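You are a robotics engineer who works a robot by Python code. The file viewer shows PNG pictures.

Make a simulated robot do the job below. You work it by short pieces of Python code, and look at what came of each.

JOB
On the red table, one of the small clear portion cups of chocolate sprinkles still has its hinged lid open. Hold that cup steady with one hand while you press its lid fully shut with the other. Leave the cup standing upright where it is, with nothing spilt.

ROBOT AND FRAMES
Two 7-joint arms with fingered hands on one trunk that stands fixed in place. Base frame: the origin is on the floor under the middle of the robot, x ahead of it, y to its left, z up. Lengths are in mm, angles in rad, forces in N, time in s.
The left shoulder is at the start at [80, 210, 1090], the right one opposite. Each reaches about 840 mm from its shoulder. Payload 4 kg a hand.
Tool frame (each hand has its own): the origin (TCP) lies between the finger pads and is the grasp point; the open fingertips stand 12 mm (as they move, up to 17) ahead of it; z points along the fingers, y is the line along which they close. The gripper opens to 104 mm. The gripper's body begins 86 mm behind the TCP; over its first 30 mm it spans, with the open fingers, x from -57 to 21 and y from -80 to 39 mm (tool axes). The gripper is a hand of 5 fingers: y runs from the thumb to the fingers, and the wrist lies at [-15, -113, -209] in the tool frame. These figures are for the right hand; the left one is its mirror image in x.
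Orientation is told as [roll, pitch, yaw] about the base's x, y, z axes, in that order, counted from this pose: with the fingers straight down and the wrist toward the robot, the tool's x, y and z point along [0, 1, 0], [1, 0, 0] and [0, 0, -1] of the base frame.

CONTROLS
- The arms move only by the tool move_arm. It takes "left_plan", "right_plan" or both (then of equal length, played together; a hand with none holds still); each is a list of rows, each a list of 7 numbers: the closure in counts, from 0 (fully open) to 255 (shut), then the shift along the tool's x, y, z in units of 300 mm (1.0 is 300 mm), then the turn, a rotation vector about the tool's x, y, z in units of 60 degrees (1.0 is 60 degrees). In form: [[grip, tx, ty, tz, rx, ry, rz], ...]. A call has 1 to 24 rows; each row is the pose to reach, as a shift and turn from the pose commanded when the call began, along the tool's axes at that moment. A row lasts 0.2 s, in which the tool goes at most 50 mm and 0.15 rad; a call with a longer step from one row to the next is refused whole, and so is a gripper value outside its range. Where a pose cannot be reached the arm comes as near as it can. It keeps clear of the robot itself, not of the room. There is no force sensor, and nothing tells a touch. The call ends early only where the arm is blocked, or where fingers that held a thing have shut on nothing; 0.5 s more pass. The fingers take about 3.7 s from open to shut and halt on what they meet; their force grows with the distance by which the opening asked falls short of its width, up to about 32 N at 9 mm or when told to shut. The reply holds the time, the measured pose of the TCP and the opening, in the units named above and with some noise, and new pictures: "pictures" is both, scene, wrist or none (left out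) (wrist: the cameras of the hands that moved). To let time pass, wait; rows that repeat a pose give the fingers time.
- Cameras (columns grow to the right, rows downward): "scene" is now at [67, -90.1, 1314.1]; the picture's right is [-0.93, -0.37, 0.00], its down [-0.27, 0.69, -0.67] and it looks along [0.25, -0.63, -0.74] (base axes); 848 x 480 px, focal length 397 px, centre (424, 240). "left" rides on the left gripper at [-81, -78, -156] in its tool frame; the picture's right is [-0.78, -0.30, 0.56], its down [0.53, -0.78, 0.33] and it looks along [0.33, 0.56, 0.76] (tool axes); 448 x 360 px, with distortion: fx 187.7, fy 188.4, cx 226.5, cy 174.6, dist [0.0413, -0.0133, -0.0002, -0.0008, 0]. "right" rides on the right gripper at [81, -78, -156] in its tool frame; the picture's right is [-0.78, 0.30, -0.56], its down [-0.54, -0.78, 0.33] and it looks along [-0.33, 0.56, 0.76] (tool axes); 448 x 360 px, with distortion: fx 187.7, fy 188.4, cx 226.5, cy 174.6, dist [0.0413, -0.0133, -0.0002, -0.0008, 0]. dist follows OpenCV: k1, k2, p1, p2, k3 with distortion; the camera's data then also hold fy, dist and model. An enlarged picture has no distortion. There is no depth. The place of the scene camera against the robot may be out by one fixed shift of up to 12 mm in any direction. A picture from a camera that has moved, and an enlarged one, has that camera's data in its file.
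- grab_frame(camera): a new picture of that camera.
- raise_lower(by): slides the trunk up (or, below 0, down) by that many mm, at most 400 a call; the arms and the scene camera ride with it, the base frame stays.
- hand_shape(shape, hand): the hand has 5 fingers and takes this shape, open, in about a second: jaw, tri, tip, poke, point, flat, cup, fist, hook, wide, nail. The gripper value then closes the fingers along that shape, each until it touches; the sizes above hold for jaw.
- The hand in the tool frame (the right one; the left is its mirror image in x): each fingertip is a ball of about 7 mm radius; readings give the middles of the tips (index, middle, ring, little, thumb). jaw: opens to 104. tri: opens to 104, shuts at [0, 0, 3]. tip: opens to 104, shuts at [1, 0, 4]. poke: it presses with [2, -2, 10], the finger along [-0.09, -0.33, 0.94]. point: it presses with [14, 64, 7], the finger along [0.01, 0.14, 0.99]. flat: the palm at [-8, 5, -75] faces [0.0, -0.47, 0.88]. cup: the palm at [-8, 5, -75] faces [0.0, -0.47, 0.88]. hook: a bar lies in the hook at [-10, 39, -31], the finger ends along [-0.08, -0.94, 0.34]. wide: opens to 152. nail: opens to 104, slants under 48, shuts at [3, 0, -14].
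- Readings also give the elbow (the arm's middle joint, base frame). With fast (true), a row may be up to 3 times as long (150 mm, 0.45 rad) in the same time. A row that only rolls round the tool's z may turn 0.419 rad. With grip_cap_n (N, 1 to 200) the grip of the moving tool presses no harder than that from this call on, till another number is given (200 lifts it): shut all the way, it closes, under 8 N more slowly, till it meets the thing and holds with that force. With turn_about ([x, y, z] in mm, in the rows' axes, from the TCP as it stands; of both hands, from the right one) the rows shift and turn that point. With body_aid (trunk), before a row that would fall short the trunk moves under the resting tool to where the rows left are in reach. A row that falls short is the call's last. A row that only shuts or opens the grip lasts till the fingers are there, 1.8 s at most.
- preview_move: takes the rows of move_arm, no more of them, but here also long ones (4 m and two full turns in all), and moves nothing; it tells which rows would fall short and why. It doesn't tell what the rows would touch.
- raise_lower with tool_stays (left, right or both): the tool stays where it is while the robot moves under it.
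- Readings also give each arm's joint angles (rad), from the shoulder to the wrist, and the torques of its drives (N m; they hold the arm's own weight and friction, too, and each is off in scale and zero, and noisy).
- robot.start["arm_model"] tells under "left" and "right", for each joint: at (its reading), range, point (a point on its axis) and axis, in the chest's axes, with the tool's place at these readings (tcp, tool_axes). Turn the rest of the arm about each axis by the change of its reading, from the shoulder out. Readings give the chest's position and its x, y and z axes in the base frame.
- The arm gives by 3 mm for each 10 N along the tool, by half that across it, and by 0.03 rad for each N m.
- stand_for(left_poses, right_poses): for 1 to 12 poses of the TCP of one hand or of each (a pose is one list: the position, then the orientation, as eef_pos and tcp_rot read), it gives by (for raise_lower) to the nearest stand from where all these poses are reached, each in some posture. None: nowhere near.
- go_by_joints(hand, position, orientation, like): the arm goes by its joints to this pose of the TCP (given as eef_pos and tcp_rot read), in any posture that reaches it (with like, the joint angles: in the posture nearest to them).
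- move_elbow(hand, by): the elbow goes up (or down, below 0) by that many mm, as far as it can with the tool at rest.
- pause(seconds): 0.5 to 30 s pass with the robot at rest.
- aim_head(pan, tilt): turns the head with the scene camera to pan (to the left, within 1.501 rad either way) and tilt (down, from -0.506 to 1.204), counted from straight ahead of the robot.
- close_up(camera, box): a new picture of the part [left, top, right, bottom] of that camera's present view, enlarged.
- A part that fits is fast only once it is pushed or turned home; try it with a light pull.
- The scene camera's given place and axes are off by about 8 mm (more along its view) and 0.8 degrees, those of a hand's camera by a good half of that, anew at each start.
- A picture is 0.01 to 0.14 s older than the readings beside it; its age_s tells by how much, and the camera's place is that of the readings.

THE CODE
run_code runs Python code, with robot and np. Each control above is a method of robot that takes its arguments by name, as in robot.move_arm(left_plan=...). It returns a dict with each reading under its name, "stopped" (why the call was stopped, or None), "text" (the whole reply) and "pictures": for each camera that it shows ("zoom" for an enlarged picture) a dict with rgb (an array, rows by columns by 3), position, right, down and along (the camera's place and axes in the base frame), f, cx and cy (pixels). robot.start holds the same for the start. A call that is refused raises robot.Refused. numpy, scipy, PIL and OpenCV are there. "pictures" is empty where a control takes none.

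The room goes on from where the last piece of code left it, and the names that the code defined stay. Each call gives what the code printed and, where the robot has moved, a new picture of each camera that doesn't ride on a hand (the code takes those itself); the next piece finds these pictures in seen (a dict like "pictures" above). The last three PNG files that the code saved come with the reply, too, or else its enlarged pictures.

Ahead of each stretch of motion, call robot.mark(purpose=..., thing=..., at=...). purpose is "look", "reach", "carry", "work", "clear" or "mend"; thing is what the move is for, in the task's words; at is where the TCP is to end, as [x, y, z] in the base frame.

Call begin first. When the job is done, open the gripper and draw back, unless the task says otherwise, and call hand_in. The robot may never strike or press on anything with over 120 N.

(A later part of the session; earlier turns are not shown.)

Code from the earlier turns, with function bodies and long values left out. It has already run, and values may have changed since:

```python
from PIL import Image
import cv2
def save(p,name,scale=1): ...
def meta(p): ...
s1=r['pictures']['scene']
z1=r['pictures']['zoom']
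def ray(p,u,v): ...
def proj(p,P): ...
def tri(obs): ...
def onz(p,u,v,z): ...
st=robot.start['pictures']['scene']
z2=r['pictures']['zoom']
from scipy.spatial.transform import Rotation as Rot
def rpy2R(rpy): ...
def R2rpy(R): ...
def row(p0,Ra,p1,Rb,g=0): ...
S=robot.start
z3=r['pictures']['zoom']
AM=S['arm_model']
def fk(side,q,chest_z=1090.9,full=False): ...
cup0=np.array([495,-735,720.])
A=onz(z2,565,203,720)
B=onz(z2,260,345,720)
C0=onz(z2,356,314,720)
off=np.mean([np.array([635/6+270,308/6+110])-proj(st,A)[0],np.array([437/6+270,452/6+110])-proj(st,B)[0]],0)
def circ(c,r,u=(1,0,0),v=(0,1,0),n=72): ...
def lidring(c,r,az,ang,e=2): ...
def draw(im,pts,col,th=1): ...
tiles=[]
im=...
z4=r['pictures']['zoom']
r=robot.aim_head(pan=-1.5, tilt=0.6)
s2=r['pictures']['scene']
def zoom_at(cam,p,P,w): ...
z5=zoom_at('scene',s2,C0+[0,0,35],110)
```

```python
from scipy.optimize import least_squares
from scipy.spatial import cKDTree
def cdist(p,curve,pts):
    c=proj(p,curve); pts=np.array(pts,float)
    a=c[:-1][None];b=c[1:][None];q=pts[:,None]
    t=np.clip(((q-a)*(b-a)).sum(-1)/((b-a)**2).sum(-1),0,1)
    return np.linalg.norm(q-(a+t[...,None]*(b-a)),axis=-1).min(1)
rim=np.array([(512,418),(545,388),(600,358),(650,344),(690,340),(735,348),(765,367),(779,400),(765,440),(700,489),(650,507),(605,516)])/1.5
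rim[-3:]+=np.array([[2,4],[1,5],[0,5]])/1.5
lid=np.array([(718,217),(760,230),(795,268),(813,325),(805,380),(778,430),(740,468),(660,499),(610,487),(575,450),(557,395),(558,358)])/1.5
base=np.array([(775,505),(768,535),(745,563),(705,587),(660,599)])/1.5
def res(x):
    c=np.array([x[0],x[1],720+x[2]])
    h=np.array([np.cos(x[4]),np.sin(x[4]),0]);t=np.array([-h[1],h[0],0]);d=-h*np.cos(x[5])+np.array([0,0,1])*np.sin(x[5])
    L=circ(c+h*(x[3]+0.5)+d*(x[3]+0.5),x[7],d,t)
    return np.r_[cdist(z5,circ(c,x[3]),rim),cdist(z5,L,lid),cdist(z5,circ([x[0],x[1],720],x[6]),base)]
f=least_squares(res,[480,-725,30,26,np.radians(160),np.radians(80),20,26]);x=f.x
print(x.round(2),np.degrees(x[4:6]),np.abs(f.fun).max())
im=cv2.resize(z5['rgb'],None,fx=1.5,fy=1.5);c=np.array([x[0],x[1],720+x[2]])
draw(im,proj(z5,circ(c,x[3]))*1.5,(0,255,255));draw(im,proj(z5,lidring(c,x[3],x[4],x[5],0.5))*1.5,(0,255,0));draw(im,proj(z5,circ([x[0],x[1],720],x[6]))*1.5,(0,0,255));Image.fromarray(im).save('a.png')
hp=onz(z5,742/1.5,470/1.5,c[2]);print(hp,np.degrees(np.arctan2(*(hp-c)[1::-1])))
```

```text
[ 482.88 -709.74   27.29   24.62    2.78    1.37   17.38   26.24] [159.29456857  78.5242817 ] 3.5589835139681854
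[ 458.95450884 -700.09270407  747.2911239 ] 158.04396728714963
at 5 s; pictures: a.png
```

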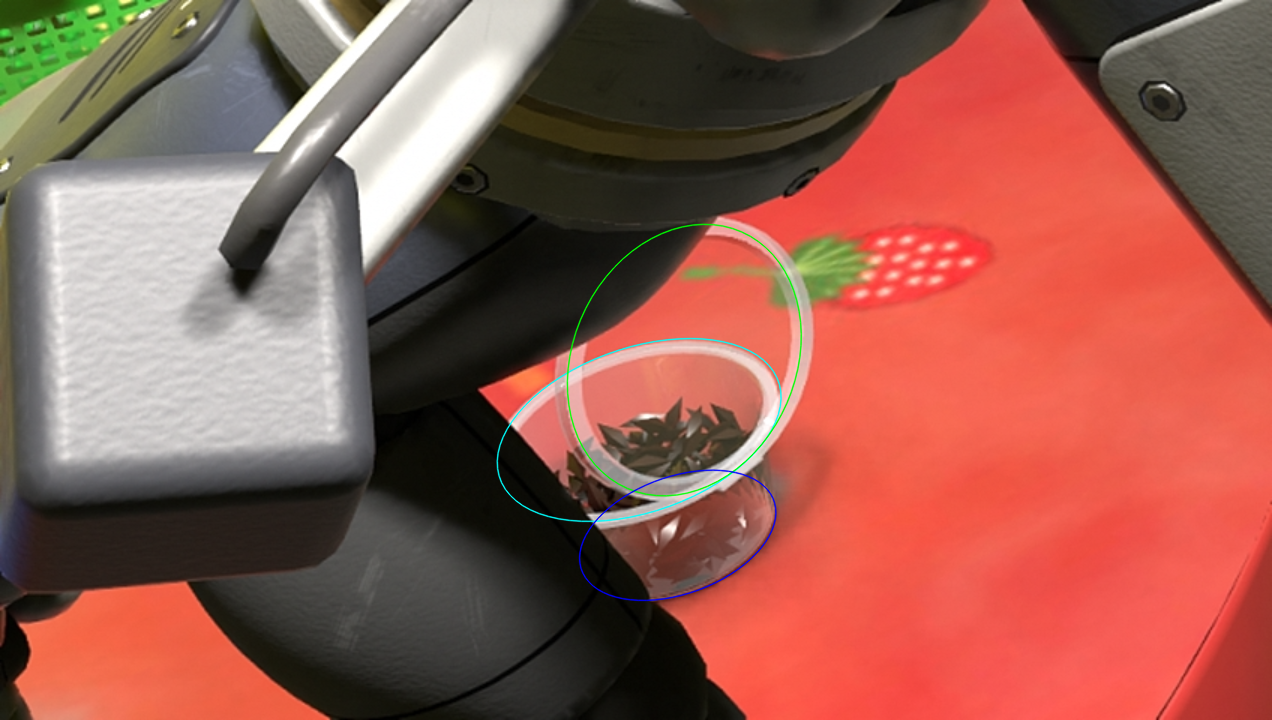

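```python
robot.mark(purpose="reach", thing="the open portion cup", at=[490,-725,740])
r=robot.hand_shape(shape='tip',hand='right'); print(r['right_fingertips'],r['right_gripper_width'])
z6=zoom_at('scene',s2,[335,-440,1000],260); save(z6,'z6.png',1.5)
r=robot.aim_head(pan=-0.8, tilt=0.8); s3=r['pictures']['scene']; last=r
z7=zoom_at('scene',s3,[335,-440,990],230); save(z7,'z7.png',1.5)
rz3=robot.close_up(camera='right', box=[170,130,370,290])['pictures']['zoom']; save(rz3,'rz3.png',2.5)
```

```text
[[-0.7, 57.5, 3.3], [-8.9, -4.3, -41.8], [-25.2, -6.4, -50.5], [-35.2, -9.8, -54.5], [-0.1, -58.8, 1.8]] 103.2
at 7 s; pictures: scene, z6.png, z7.png, rz3.png
```

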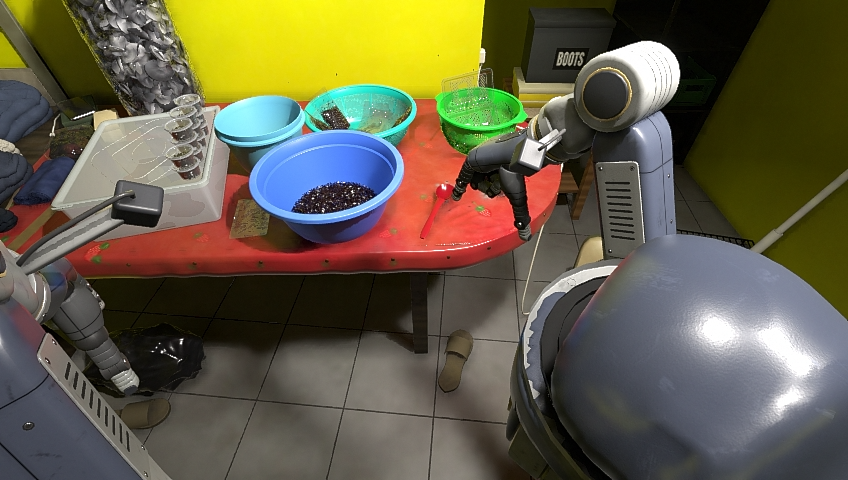

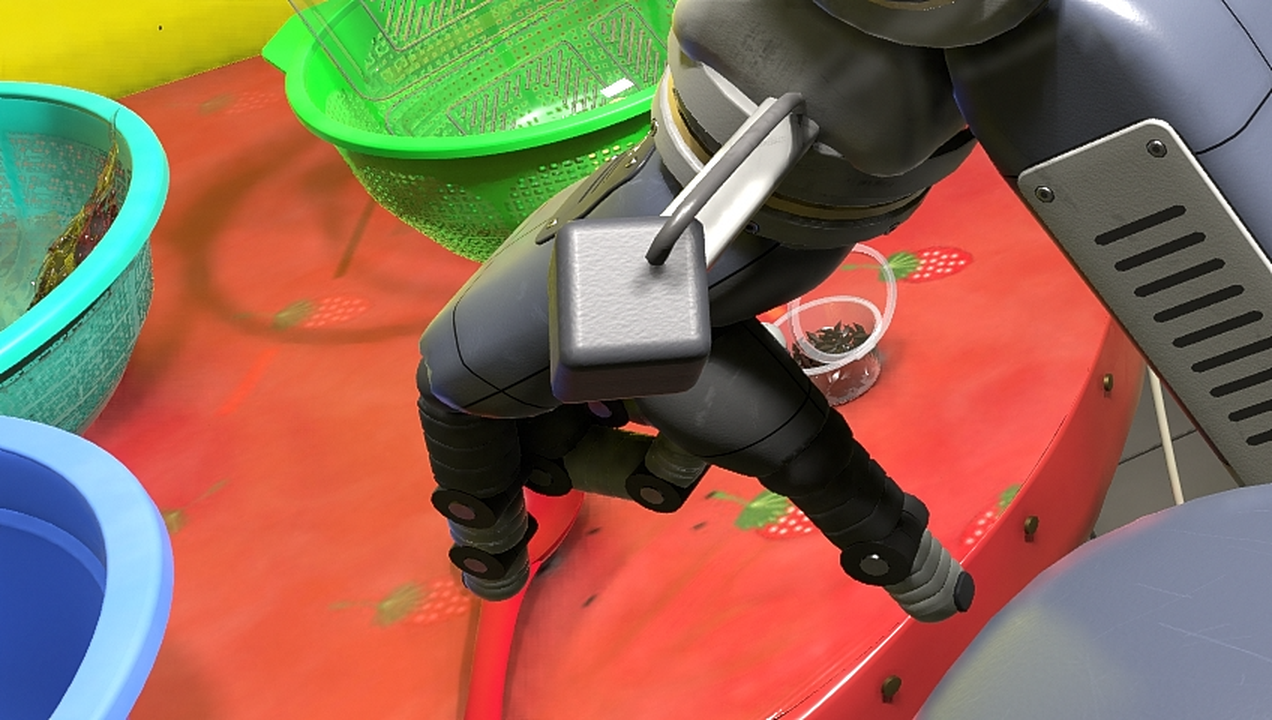

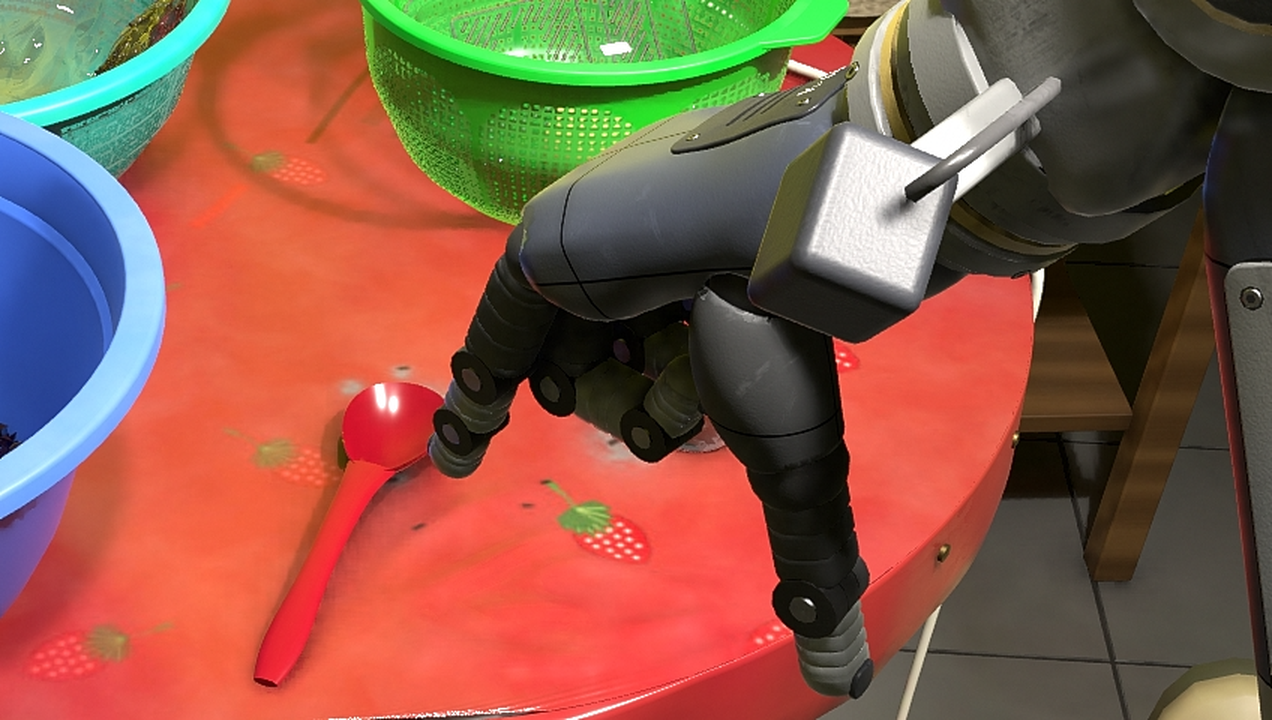

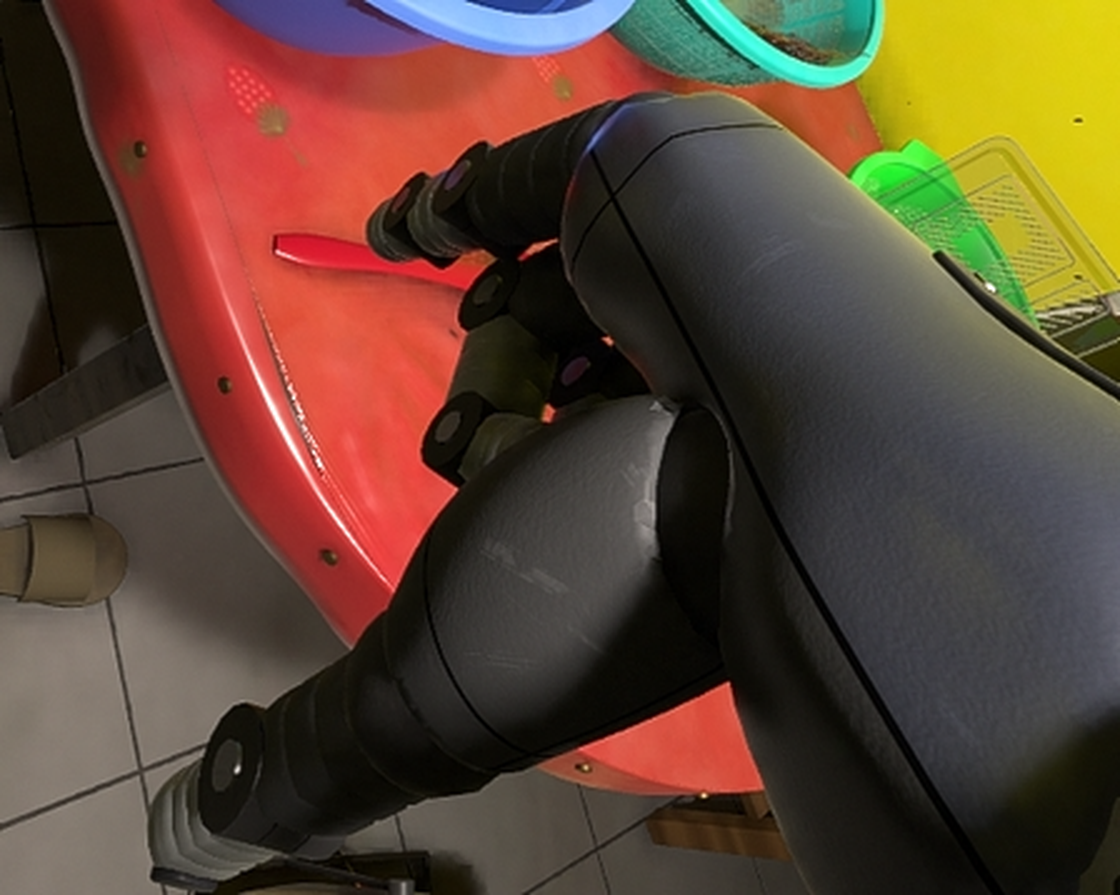

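```python
def pose(r,side): return np.array(r[side+'_eef_pos'],float), rpy2R(r[side+'_tcp_rot'])
pr,Rr=pose(last,'right')
tips=pr+np.array(last['right_fingertips'])@Rr.T
def ball(im,p,P,rad,sc,col=(0,255,0)):
    P=np.array(P,float);d=P-np.array(p['position']);d/=np.linalg.norm(d);u=np.cross(d,[0,0,1.]);u/=np.linalg.norm(u);v=np.cross(d,u)
    draw(im,(proj(p,circ(P,rad,u,v))+0.5)*sc-0.5,col)
ims=[]
for p,sc in ((z7,1.5),(rz3,2.5)):
    im=cv2.resize(p['rgb'],None,fx=sc,fy=sc,interpolation=cv2.INTER_CUBIC)
    for T in tips: ball(im,p,T,7,sc)
    ims.append(im)
Image.fromarray(ims[0]).save('a.png');Image.fromarray(ims[1]).save('b.png')
def Rgrasp(psi,th):
    psi,th=np.radians([psi,th]);u=np.array([np.cos(psi),np.sin(psi),0]);up=np.array([0,0,1.])
    z=u*np.cos(th)-up*np.sin(th);x=u*np.sin(th)+up*np.cos(th);return np.stack([x,np.cross(z,x),z],1)
def Rleft(head,pitch=0,roll=0):
    head,pitch,roll=np.radians([head,pitch,roll]);u=np.array([np.cos(head),np.sin(head),0]);up=np.array([0,0,1.])
    z=u*np.cos(pitch)-up*np.sin(pitch);y=u*np.sin(pitch)+up*np.cos(pitch)
    return np.stack([np.cross(y,z),y,z],1)@Rot.from_rotvec([0,0,roll]).as_matrix()
def P6(p,R): return [*map(float,p),*map(float,R2rpy(R))]
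for psi in (25,30,35,40):
    print(psi,robot.stand_for(right_poses=[P6([485,-732,736],Rgrasp(psi,40)),P6([460,-750,760],Rgrasp(psi,40))])['text'])
for W in ([450,-400,900],[450,-350,920],[450,-300,950]):
  for h in (-60,-71,-85):
    print(W,h,robot.stand_for(left_poses=[P6(W,Rleft(h))],right_poses=[P6(np.array(W)+[0,-10,0],Rgrasp(h+146,40))])['text'], robot.stand_for(left_poses=[P6(W,Rleft(h))])['text'])
```

```text
25 by: -200.0
30 by: -200.0
35 by: None
40 by: None
code14:25: UserWarning: Gimbal lock detected. Setting third angle to zero since it is not possible to uniquely determine all angles.
  print(W,h,robot.stand_for(left_poses=[P6(W,Rleft(h))],right_poses=[P6(np.array(W)+[0,-10,0],Rgrasp(h+146,40))])['text'], robot.stand_for(left_poses=[P6(W,Rleft(h))])['text'])
[450, -400, 900] -60 by: -200.0 by: -300.0
[450, -400, 900] -71 by: -300.0 by: -300.0
[450, -400, 900] -85 by: -300.0 by: -300.0
[450, -350, 920] -60 by: -200.0 by: -200.0
[450, -350, 920] -71 by: -300.0 by: -300.0
[450, -350, 920] -85 by: -300.0 by: -300.0
[450, -300, 950] -60 by: -100.0 by: -100.0
[450, -300, 950] -71 by: -100.0 by: -100.0
[450, -300, 950] -85 by: -200.0 by: -200.0
at 7 s; pictures: scene, a.png, b.png
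```

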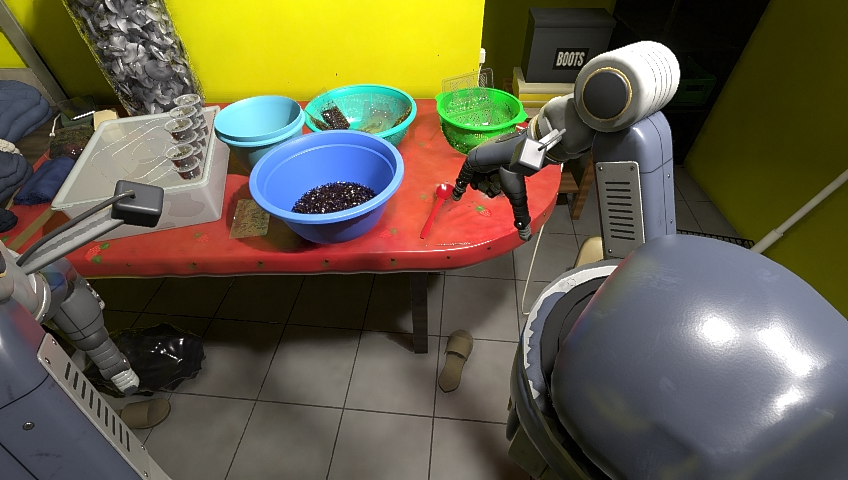

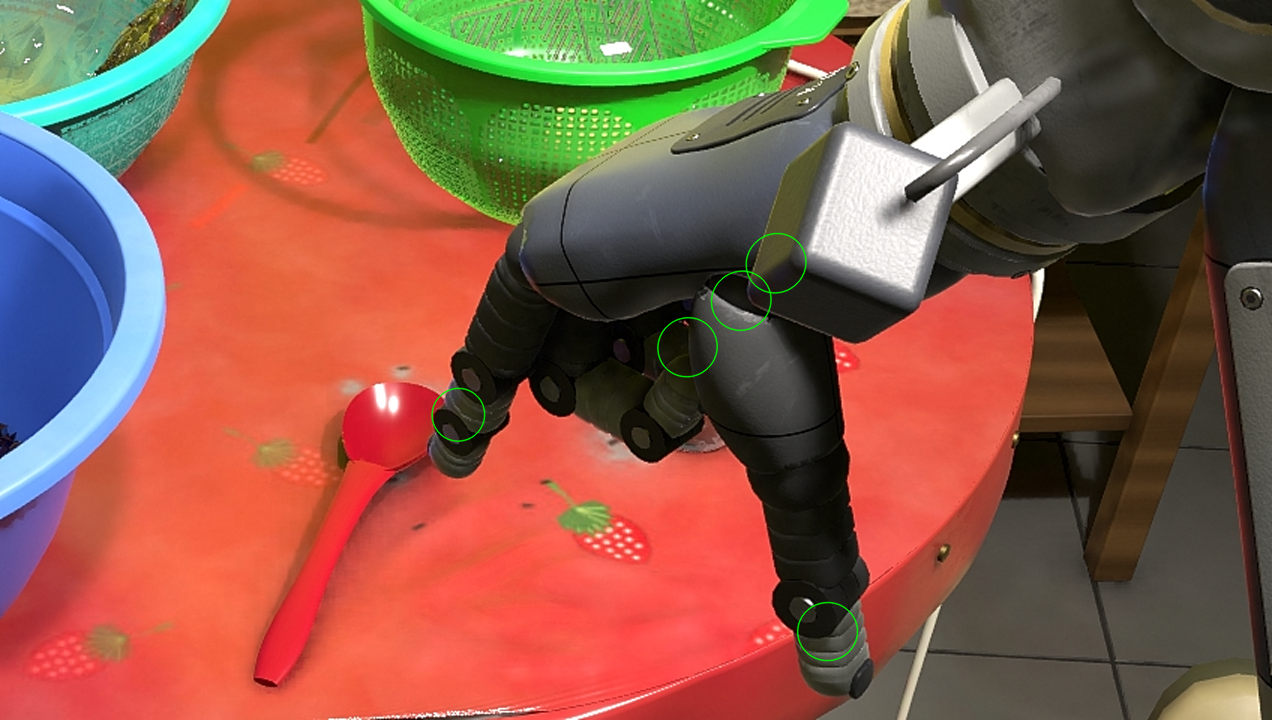

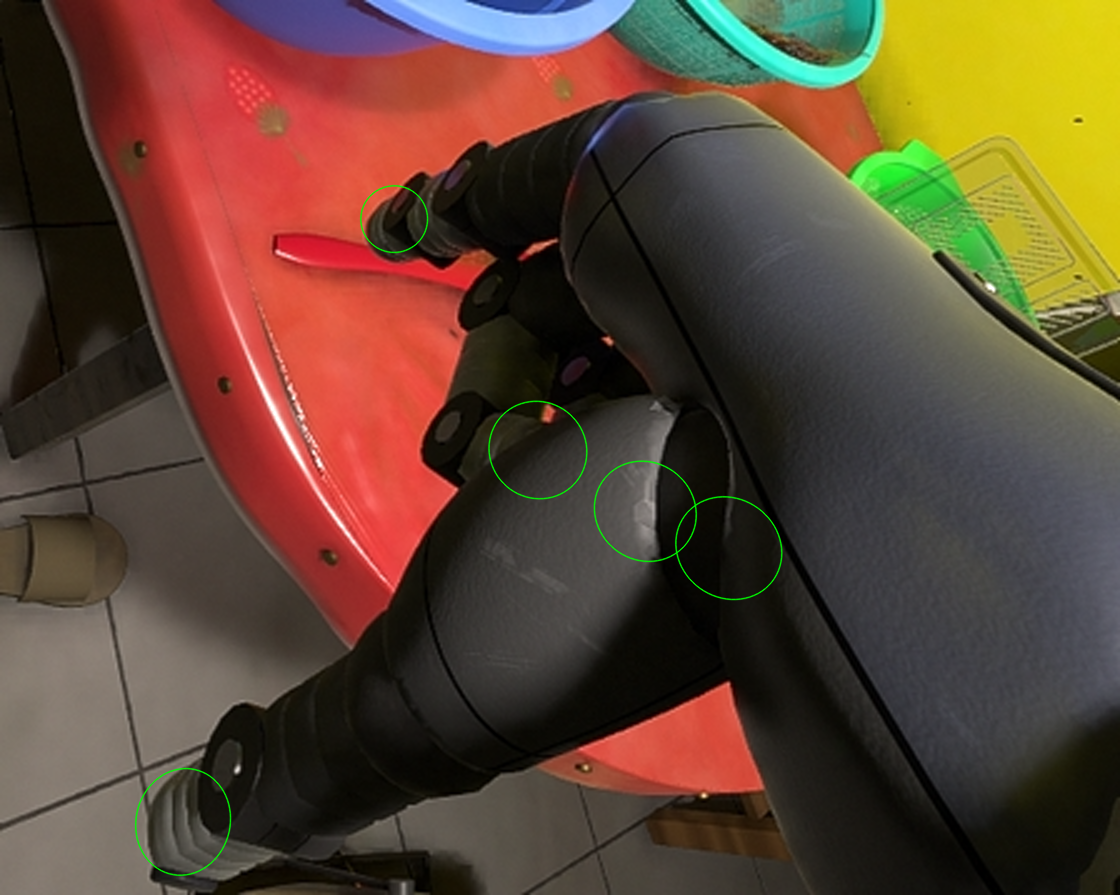

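```python
import warnings; warnings.filterwarnings('ignore')
from scipy.interpolate import PchipInterpolator
def make_rows(p0,Ra,g0,wps,n=None,vmax=38,wmax=0.12,ease=True):
    # wps: list of (p,R,grip); smooth path through them
    P=np.array([p0]+[w[0] for w in wps],float);V=np.array([np.zeros(3)]+[Rot.from_matrix(Ra.T@w[1]).as_rotvec() for w in wps]);G=np.array([g0]+[w[2] for w in wps],float)
    d=np.maximum(np.maximum(np.linalg.norm(np.diff(P,axis=0),axis=1)/vmax,np.linalg.norm(np.diff(V,axis=0),axis=1)/wmax),0.2)
    s=np.r_[0,np.cumsum(d)];f=PchipInterpolator(s,np.c_[P,V,G])
    if n is None: n=int(np.ceil(s[-1]))+(2 if ease else 0)
    w=np.ones(n)
    if ease and n>=5: w[[0,-1]]=0.35;w[[1,-2]]=0.7
    elif ease and n>=3: w[[0,-1]]=0.6
    X=f(np.minimum(np.cumsum(w)/w.sum()*s[-1],s[-1]))
    return [[float(np.clip(round(x[6]),0,255)),*(Ra.T@(x[:3]-p0)/300).tolist(),*(x[3:6]/(np.pi/3)).tolist()] for x in X]
grip={'left':0,'right':0}
def show(r,sides=('left','right')):
    print('t',r['time'],'stopped',r['stopped'],'chest z',r['chest position'][2])
    for s in sides: print(s,r[s+'_eef_pos'],r[s+'_tcp_rot'],'w',r[s+'_gripper_width'],'\n  q',r[s+'_joint angles'],'elbow',r[s+'_elbow'],'\n  tips',r[s+'_fingertips'],'\n  tq',r[s+'_joint torques'])
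def go(side,wps,preview=False,cap=None,**kw):
    global last
    p0,Ra=pose(last,side);rows=make_rows(p0,Ra,grip[side],wps,**kw)
    if preview:
        t=robot.preview_move(**{side+'_plan':rows})['text'];print(len(rows),t);return t
    a={side+'_plan':rows}
    if cap: a['grip_cap_n']=cap
    last=robot.move_arm(**a);grip[side]=wps[-1][2];show(last,(side,));return last
wp=[([405,-745,1005],Rgrasp(28,40),0)]
t=go('right',wp,preview=True)
if 'fall short' not in t or 'no row' in t.lower():
    go('right',wp)
    rA=robot.grab_frame(camera='right')['pictures']['right'];stA=last;save(rA,'rA.png',2)
    rAz=zoom_at('right',rA,[490,-725,745],90);save(rAz,'rAz.png',2.5)
```

```text
14 every row is in reach
right fingertips at the last pose, as now bent (base frame): [[433.0, -794.0, 1006.0], [365.0, -759.0, 1030.0], [349.0, -764.0, 1023.0], [339.0, -769.0, 1018.0], [377.0, -690.0, 1005.0]]
t 11.1 stopped None chest z 1090.4
right [401.9, -743.5, 1005.2] [0.867, 0.001, -1.081] w 103.9 
  q [1.44, 1.216, -0.225, 0.883, 1.031, -1.388, 0.288] elbow [108.9, -482.8, 970.7] 
  tips [[-0.3, 57.8, 2.0], [-9.3, -3.2, -47.3], [-24.5, -6.6, -54.7], [-34.8, -8.2, -61.1], [0.3, -60.4, 2.4]] 
  tq [-1.08, 10.65, 1.67, 2.93, 1.07, 1.07, -0.04]
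at 11 s; pictures: scene, rA.png, rAz.png
```

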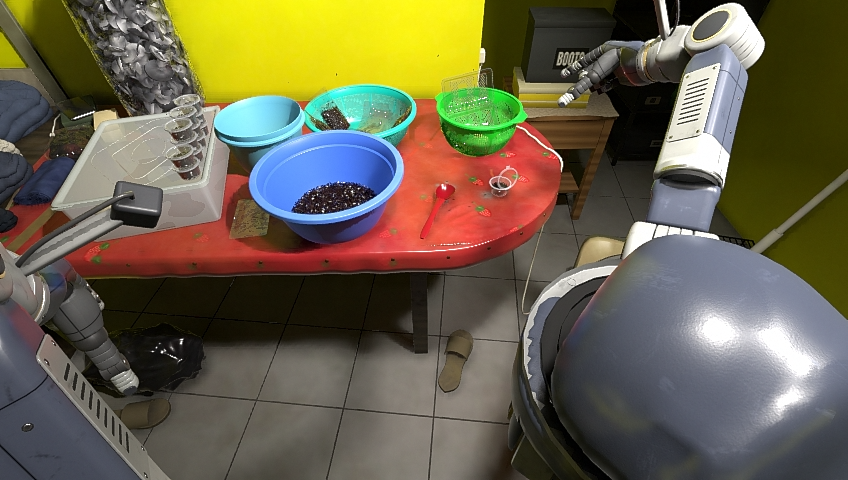

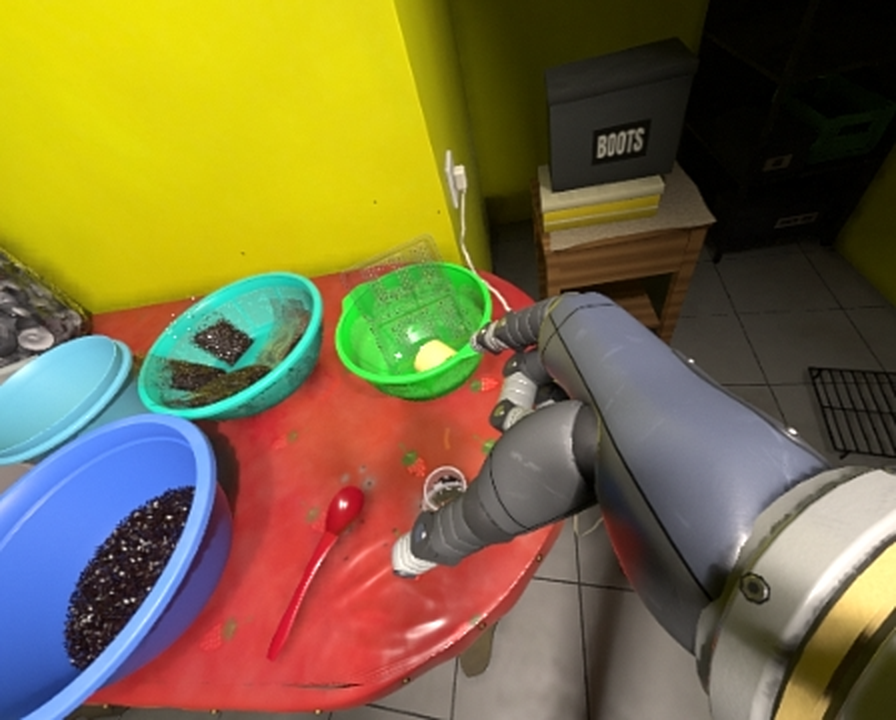

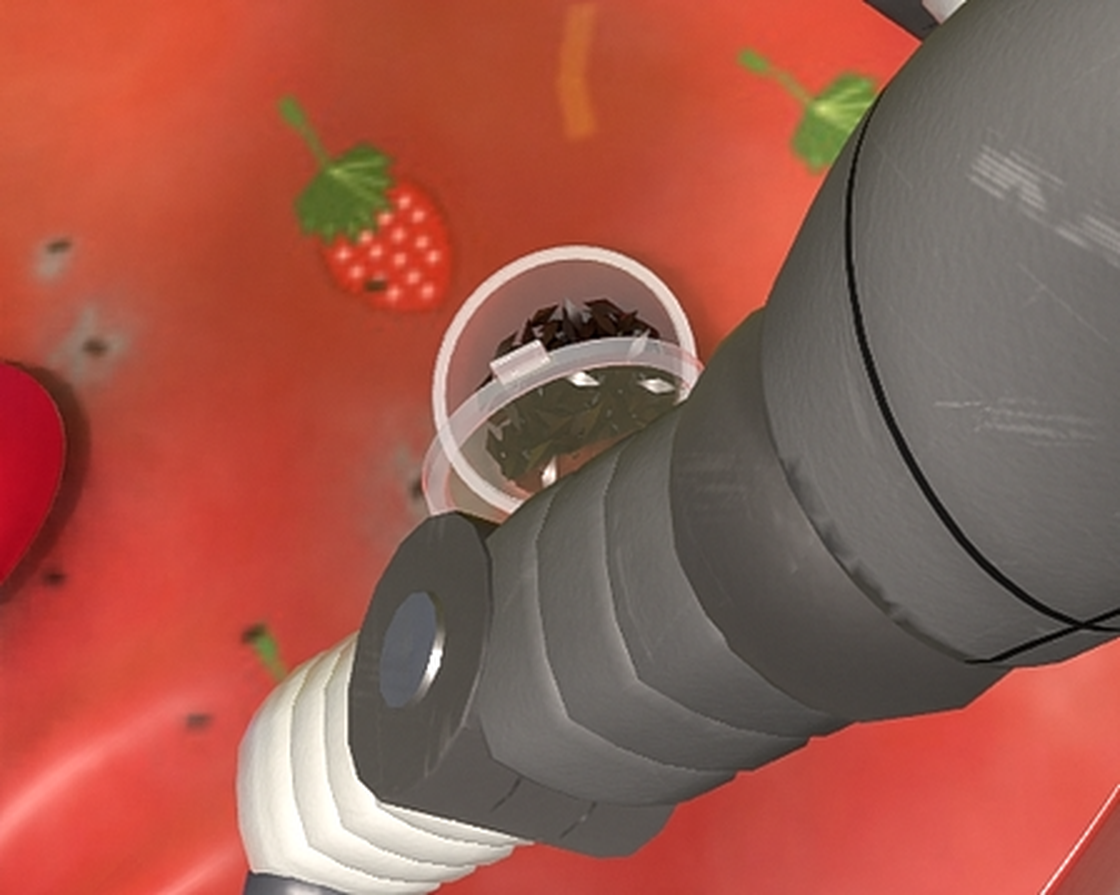

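```python
sA=seen['scene']
sAc=zoom_at('scene',sA,[495,-705,735],110);save(sAc,'sAc.png',1.5)
sAh=zoom_at('scene',sA,[375,-745,1010],150);save(sAh,'sAh.png',1.5)
rr=robot.close_up(camera='right', box=[170,145,350,290]);rAh=rr['pictures']['zoom']; save(rAh,'rAh.png',2.5);print(rr['text'])
```

```text
2.51 times; it has an f, cx and cy of its own
at 11 s; pictures: sAc.png, sAh.png, rAh.png
```

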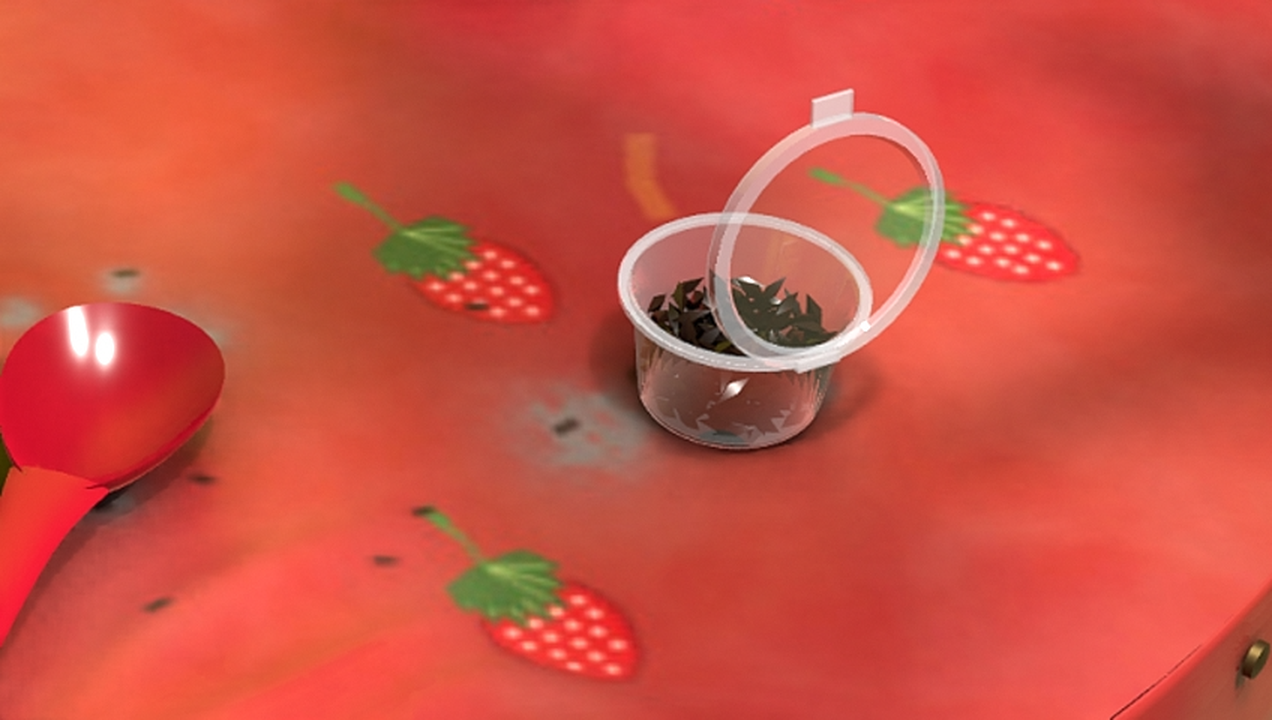

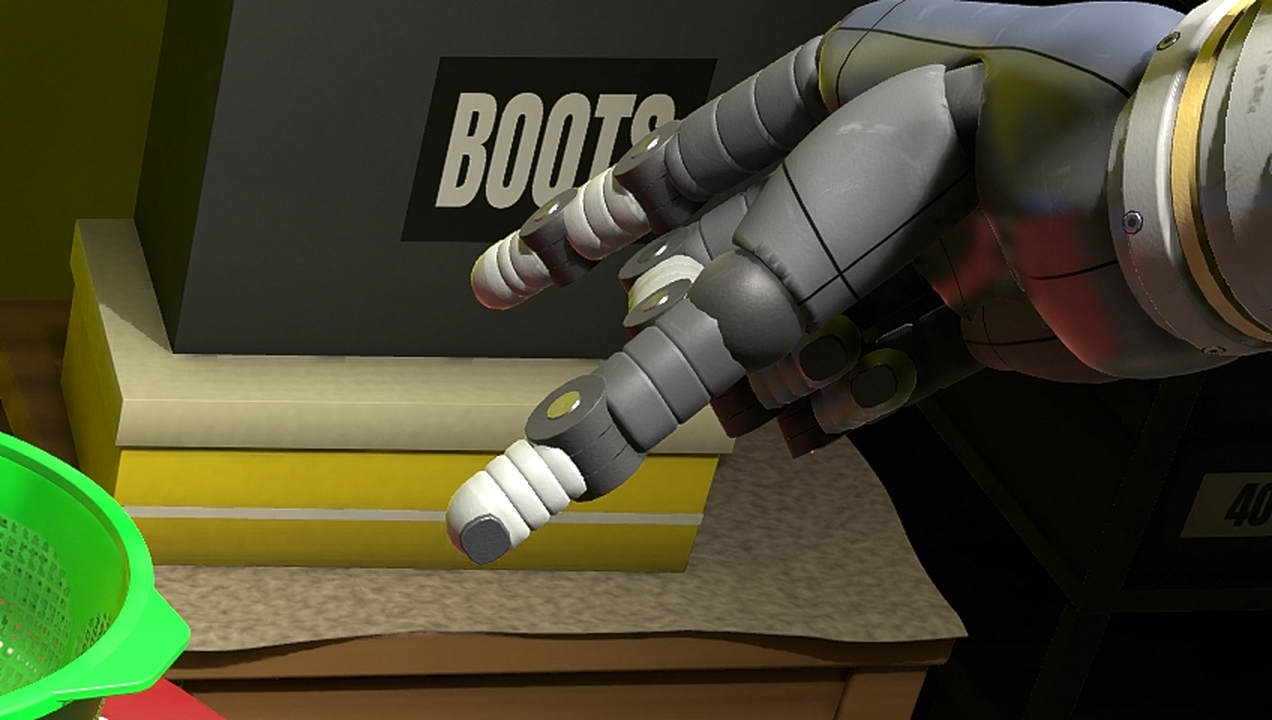

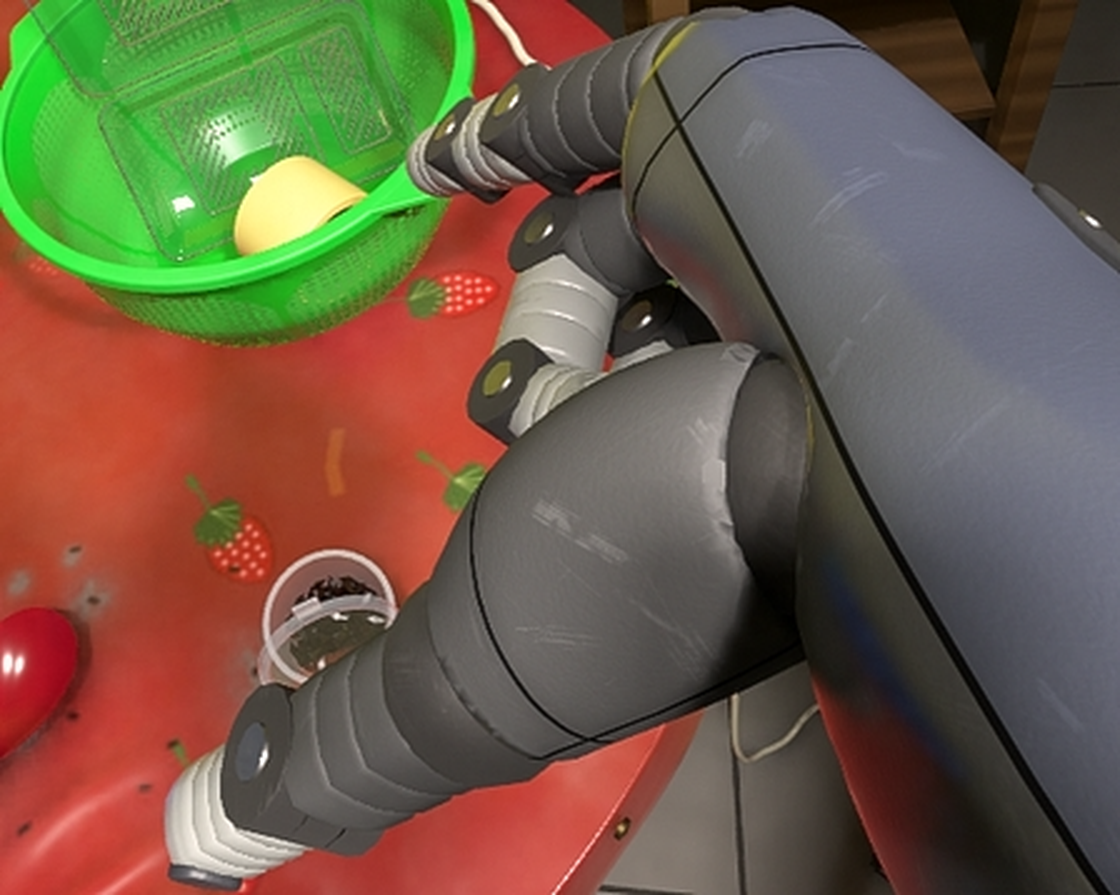

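```python
print(tri([(rAz,376/2.5,286/2.5),(sAc,477/1.5,307/1.5)]))
last=robot.raise_lower(by=-185);show(last);stB=last
sB=robot.grab_frame(camera='scene')['pictures']['scene'];rB=robot.grab_frame(camera='right')['pictures']['right']
sBc=zoom_at('scene',sB,[495,-705,730],120);save(sBc,'sBc.png',1.5)
sBh=zoom_at('scene',sB,[375,-745,825],150)
rBz=zoom_at('right',rB,[500,-700,745],150);save(rBz,'rBz.png',2.5)
rBc=zoom_at('right',rB,[485,-720,750],70);save(rBc,'rBc.png',2.5)
```

```text
(array([ 553.72235839, -724.50327769,  708.9713291 ]), [5.115406947071421, 5.115406947071267])
t 13.9 stopped None chest z 905.1
left [465.6, -5.4, 792.9] [0.002, 0.001, -0.001] w 103.7 
  q [-0.915, 1.014, 0.349, 1.766, -0.745, -2.014, 0.058] elbow [223.9, 12.6, 730.6] 
  tips [[-6.5, 58.5, 3.0], [11.0, 58.2, 3.5], [27.6, 60.1, -0.4], [42.7, 57.1, -19.4], [0.1, -58.6, 2.0]] 
  tq [0.26, 11.27, -1.67, 1.93, 0.03, 1.02, 0.08]
right [403.4, -742.7, 822.8] [0.868, -0.001, -1.078] w 103.9 
  q [1.44, 1.223, -0.229, 0.876, 1.037, -1.384, 0.288] elbow [110.1, -485.9, 784.9] 
  tips [[-0.3, 57.8, 2.0], [-9.3, -3.2, -47.3], [-24.5, -6.6, -54.7], [-34.8, -8.2, -61.1], [0.3, -60.4, 2.4]] 
  tq [-1.59, 10.51, 1.46, 2.55, 1.08, 1.25, -0.13]
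at 14 s; pictures: scene, sBc.png, rBz.png, rBc.png
```

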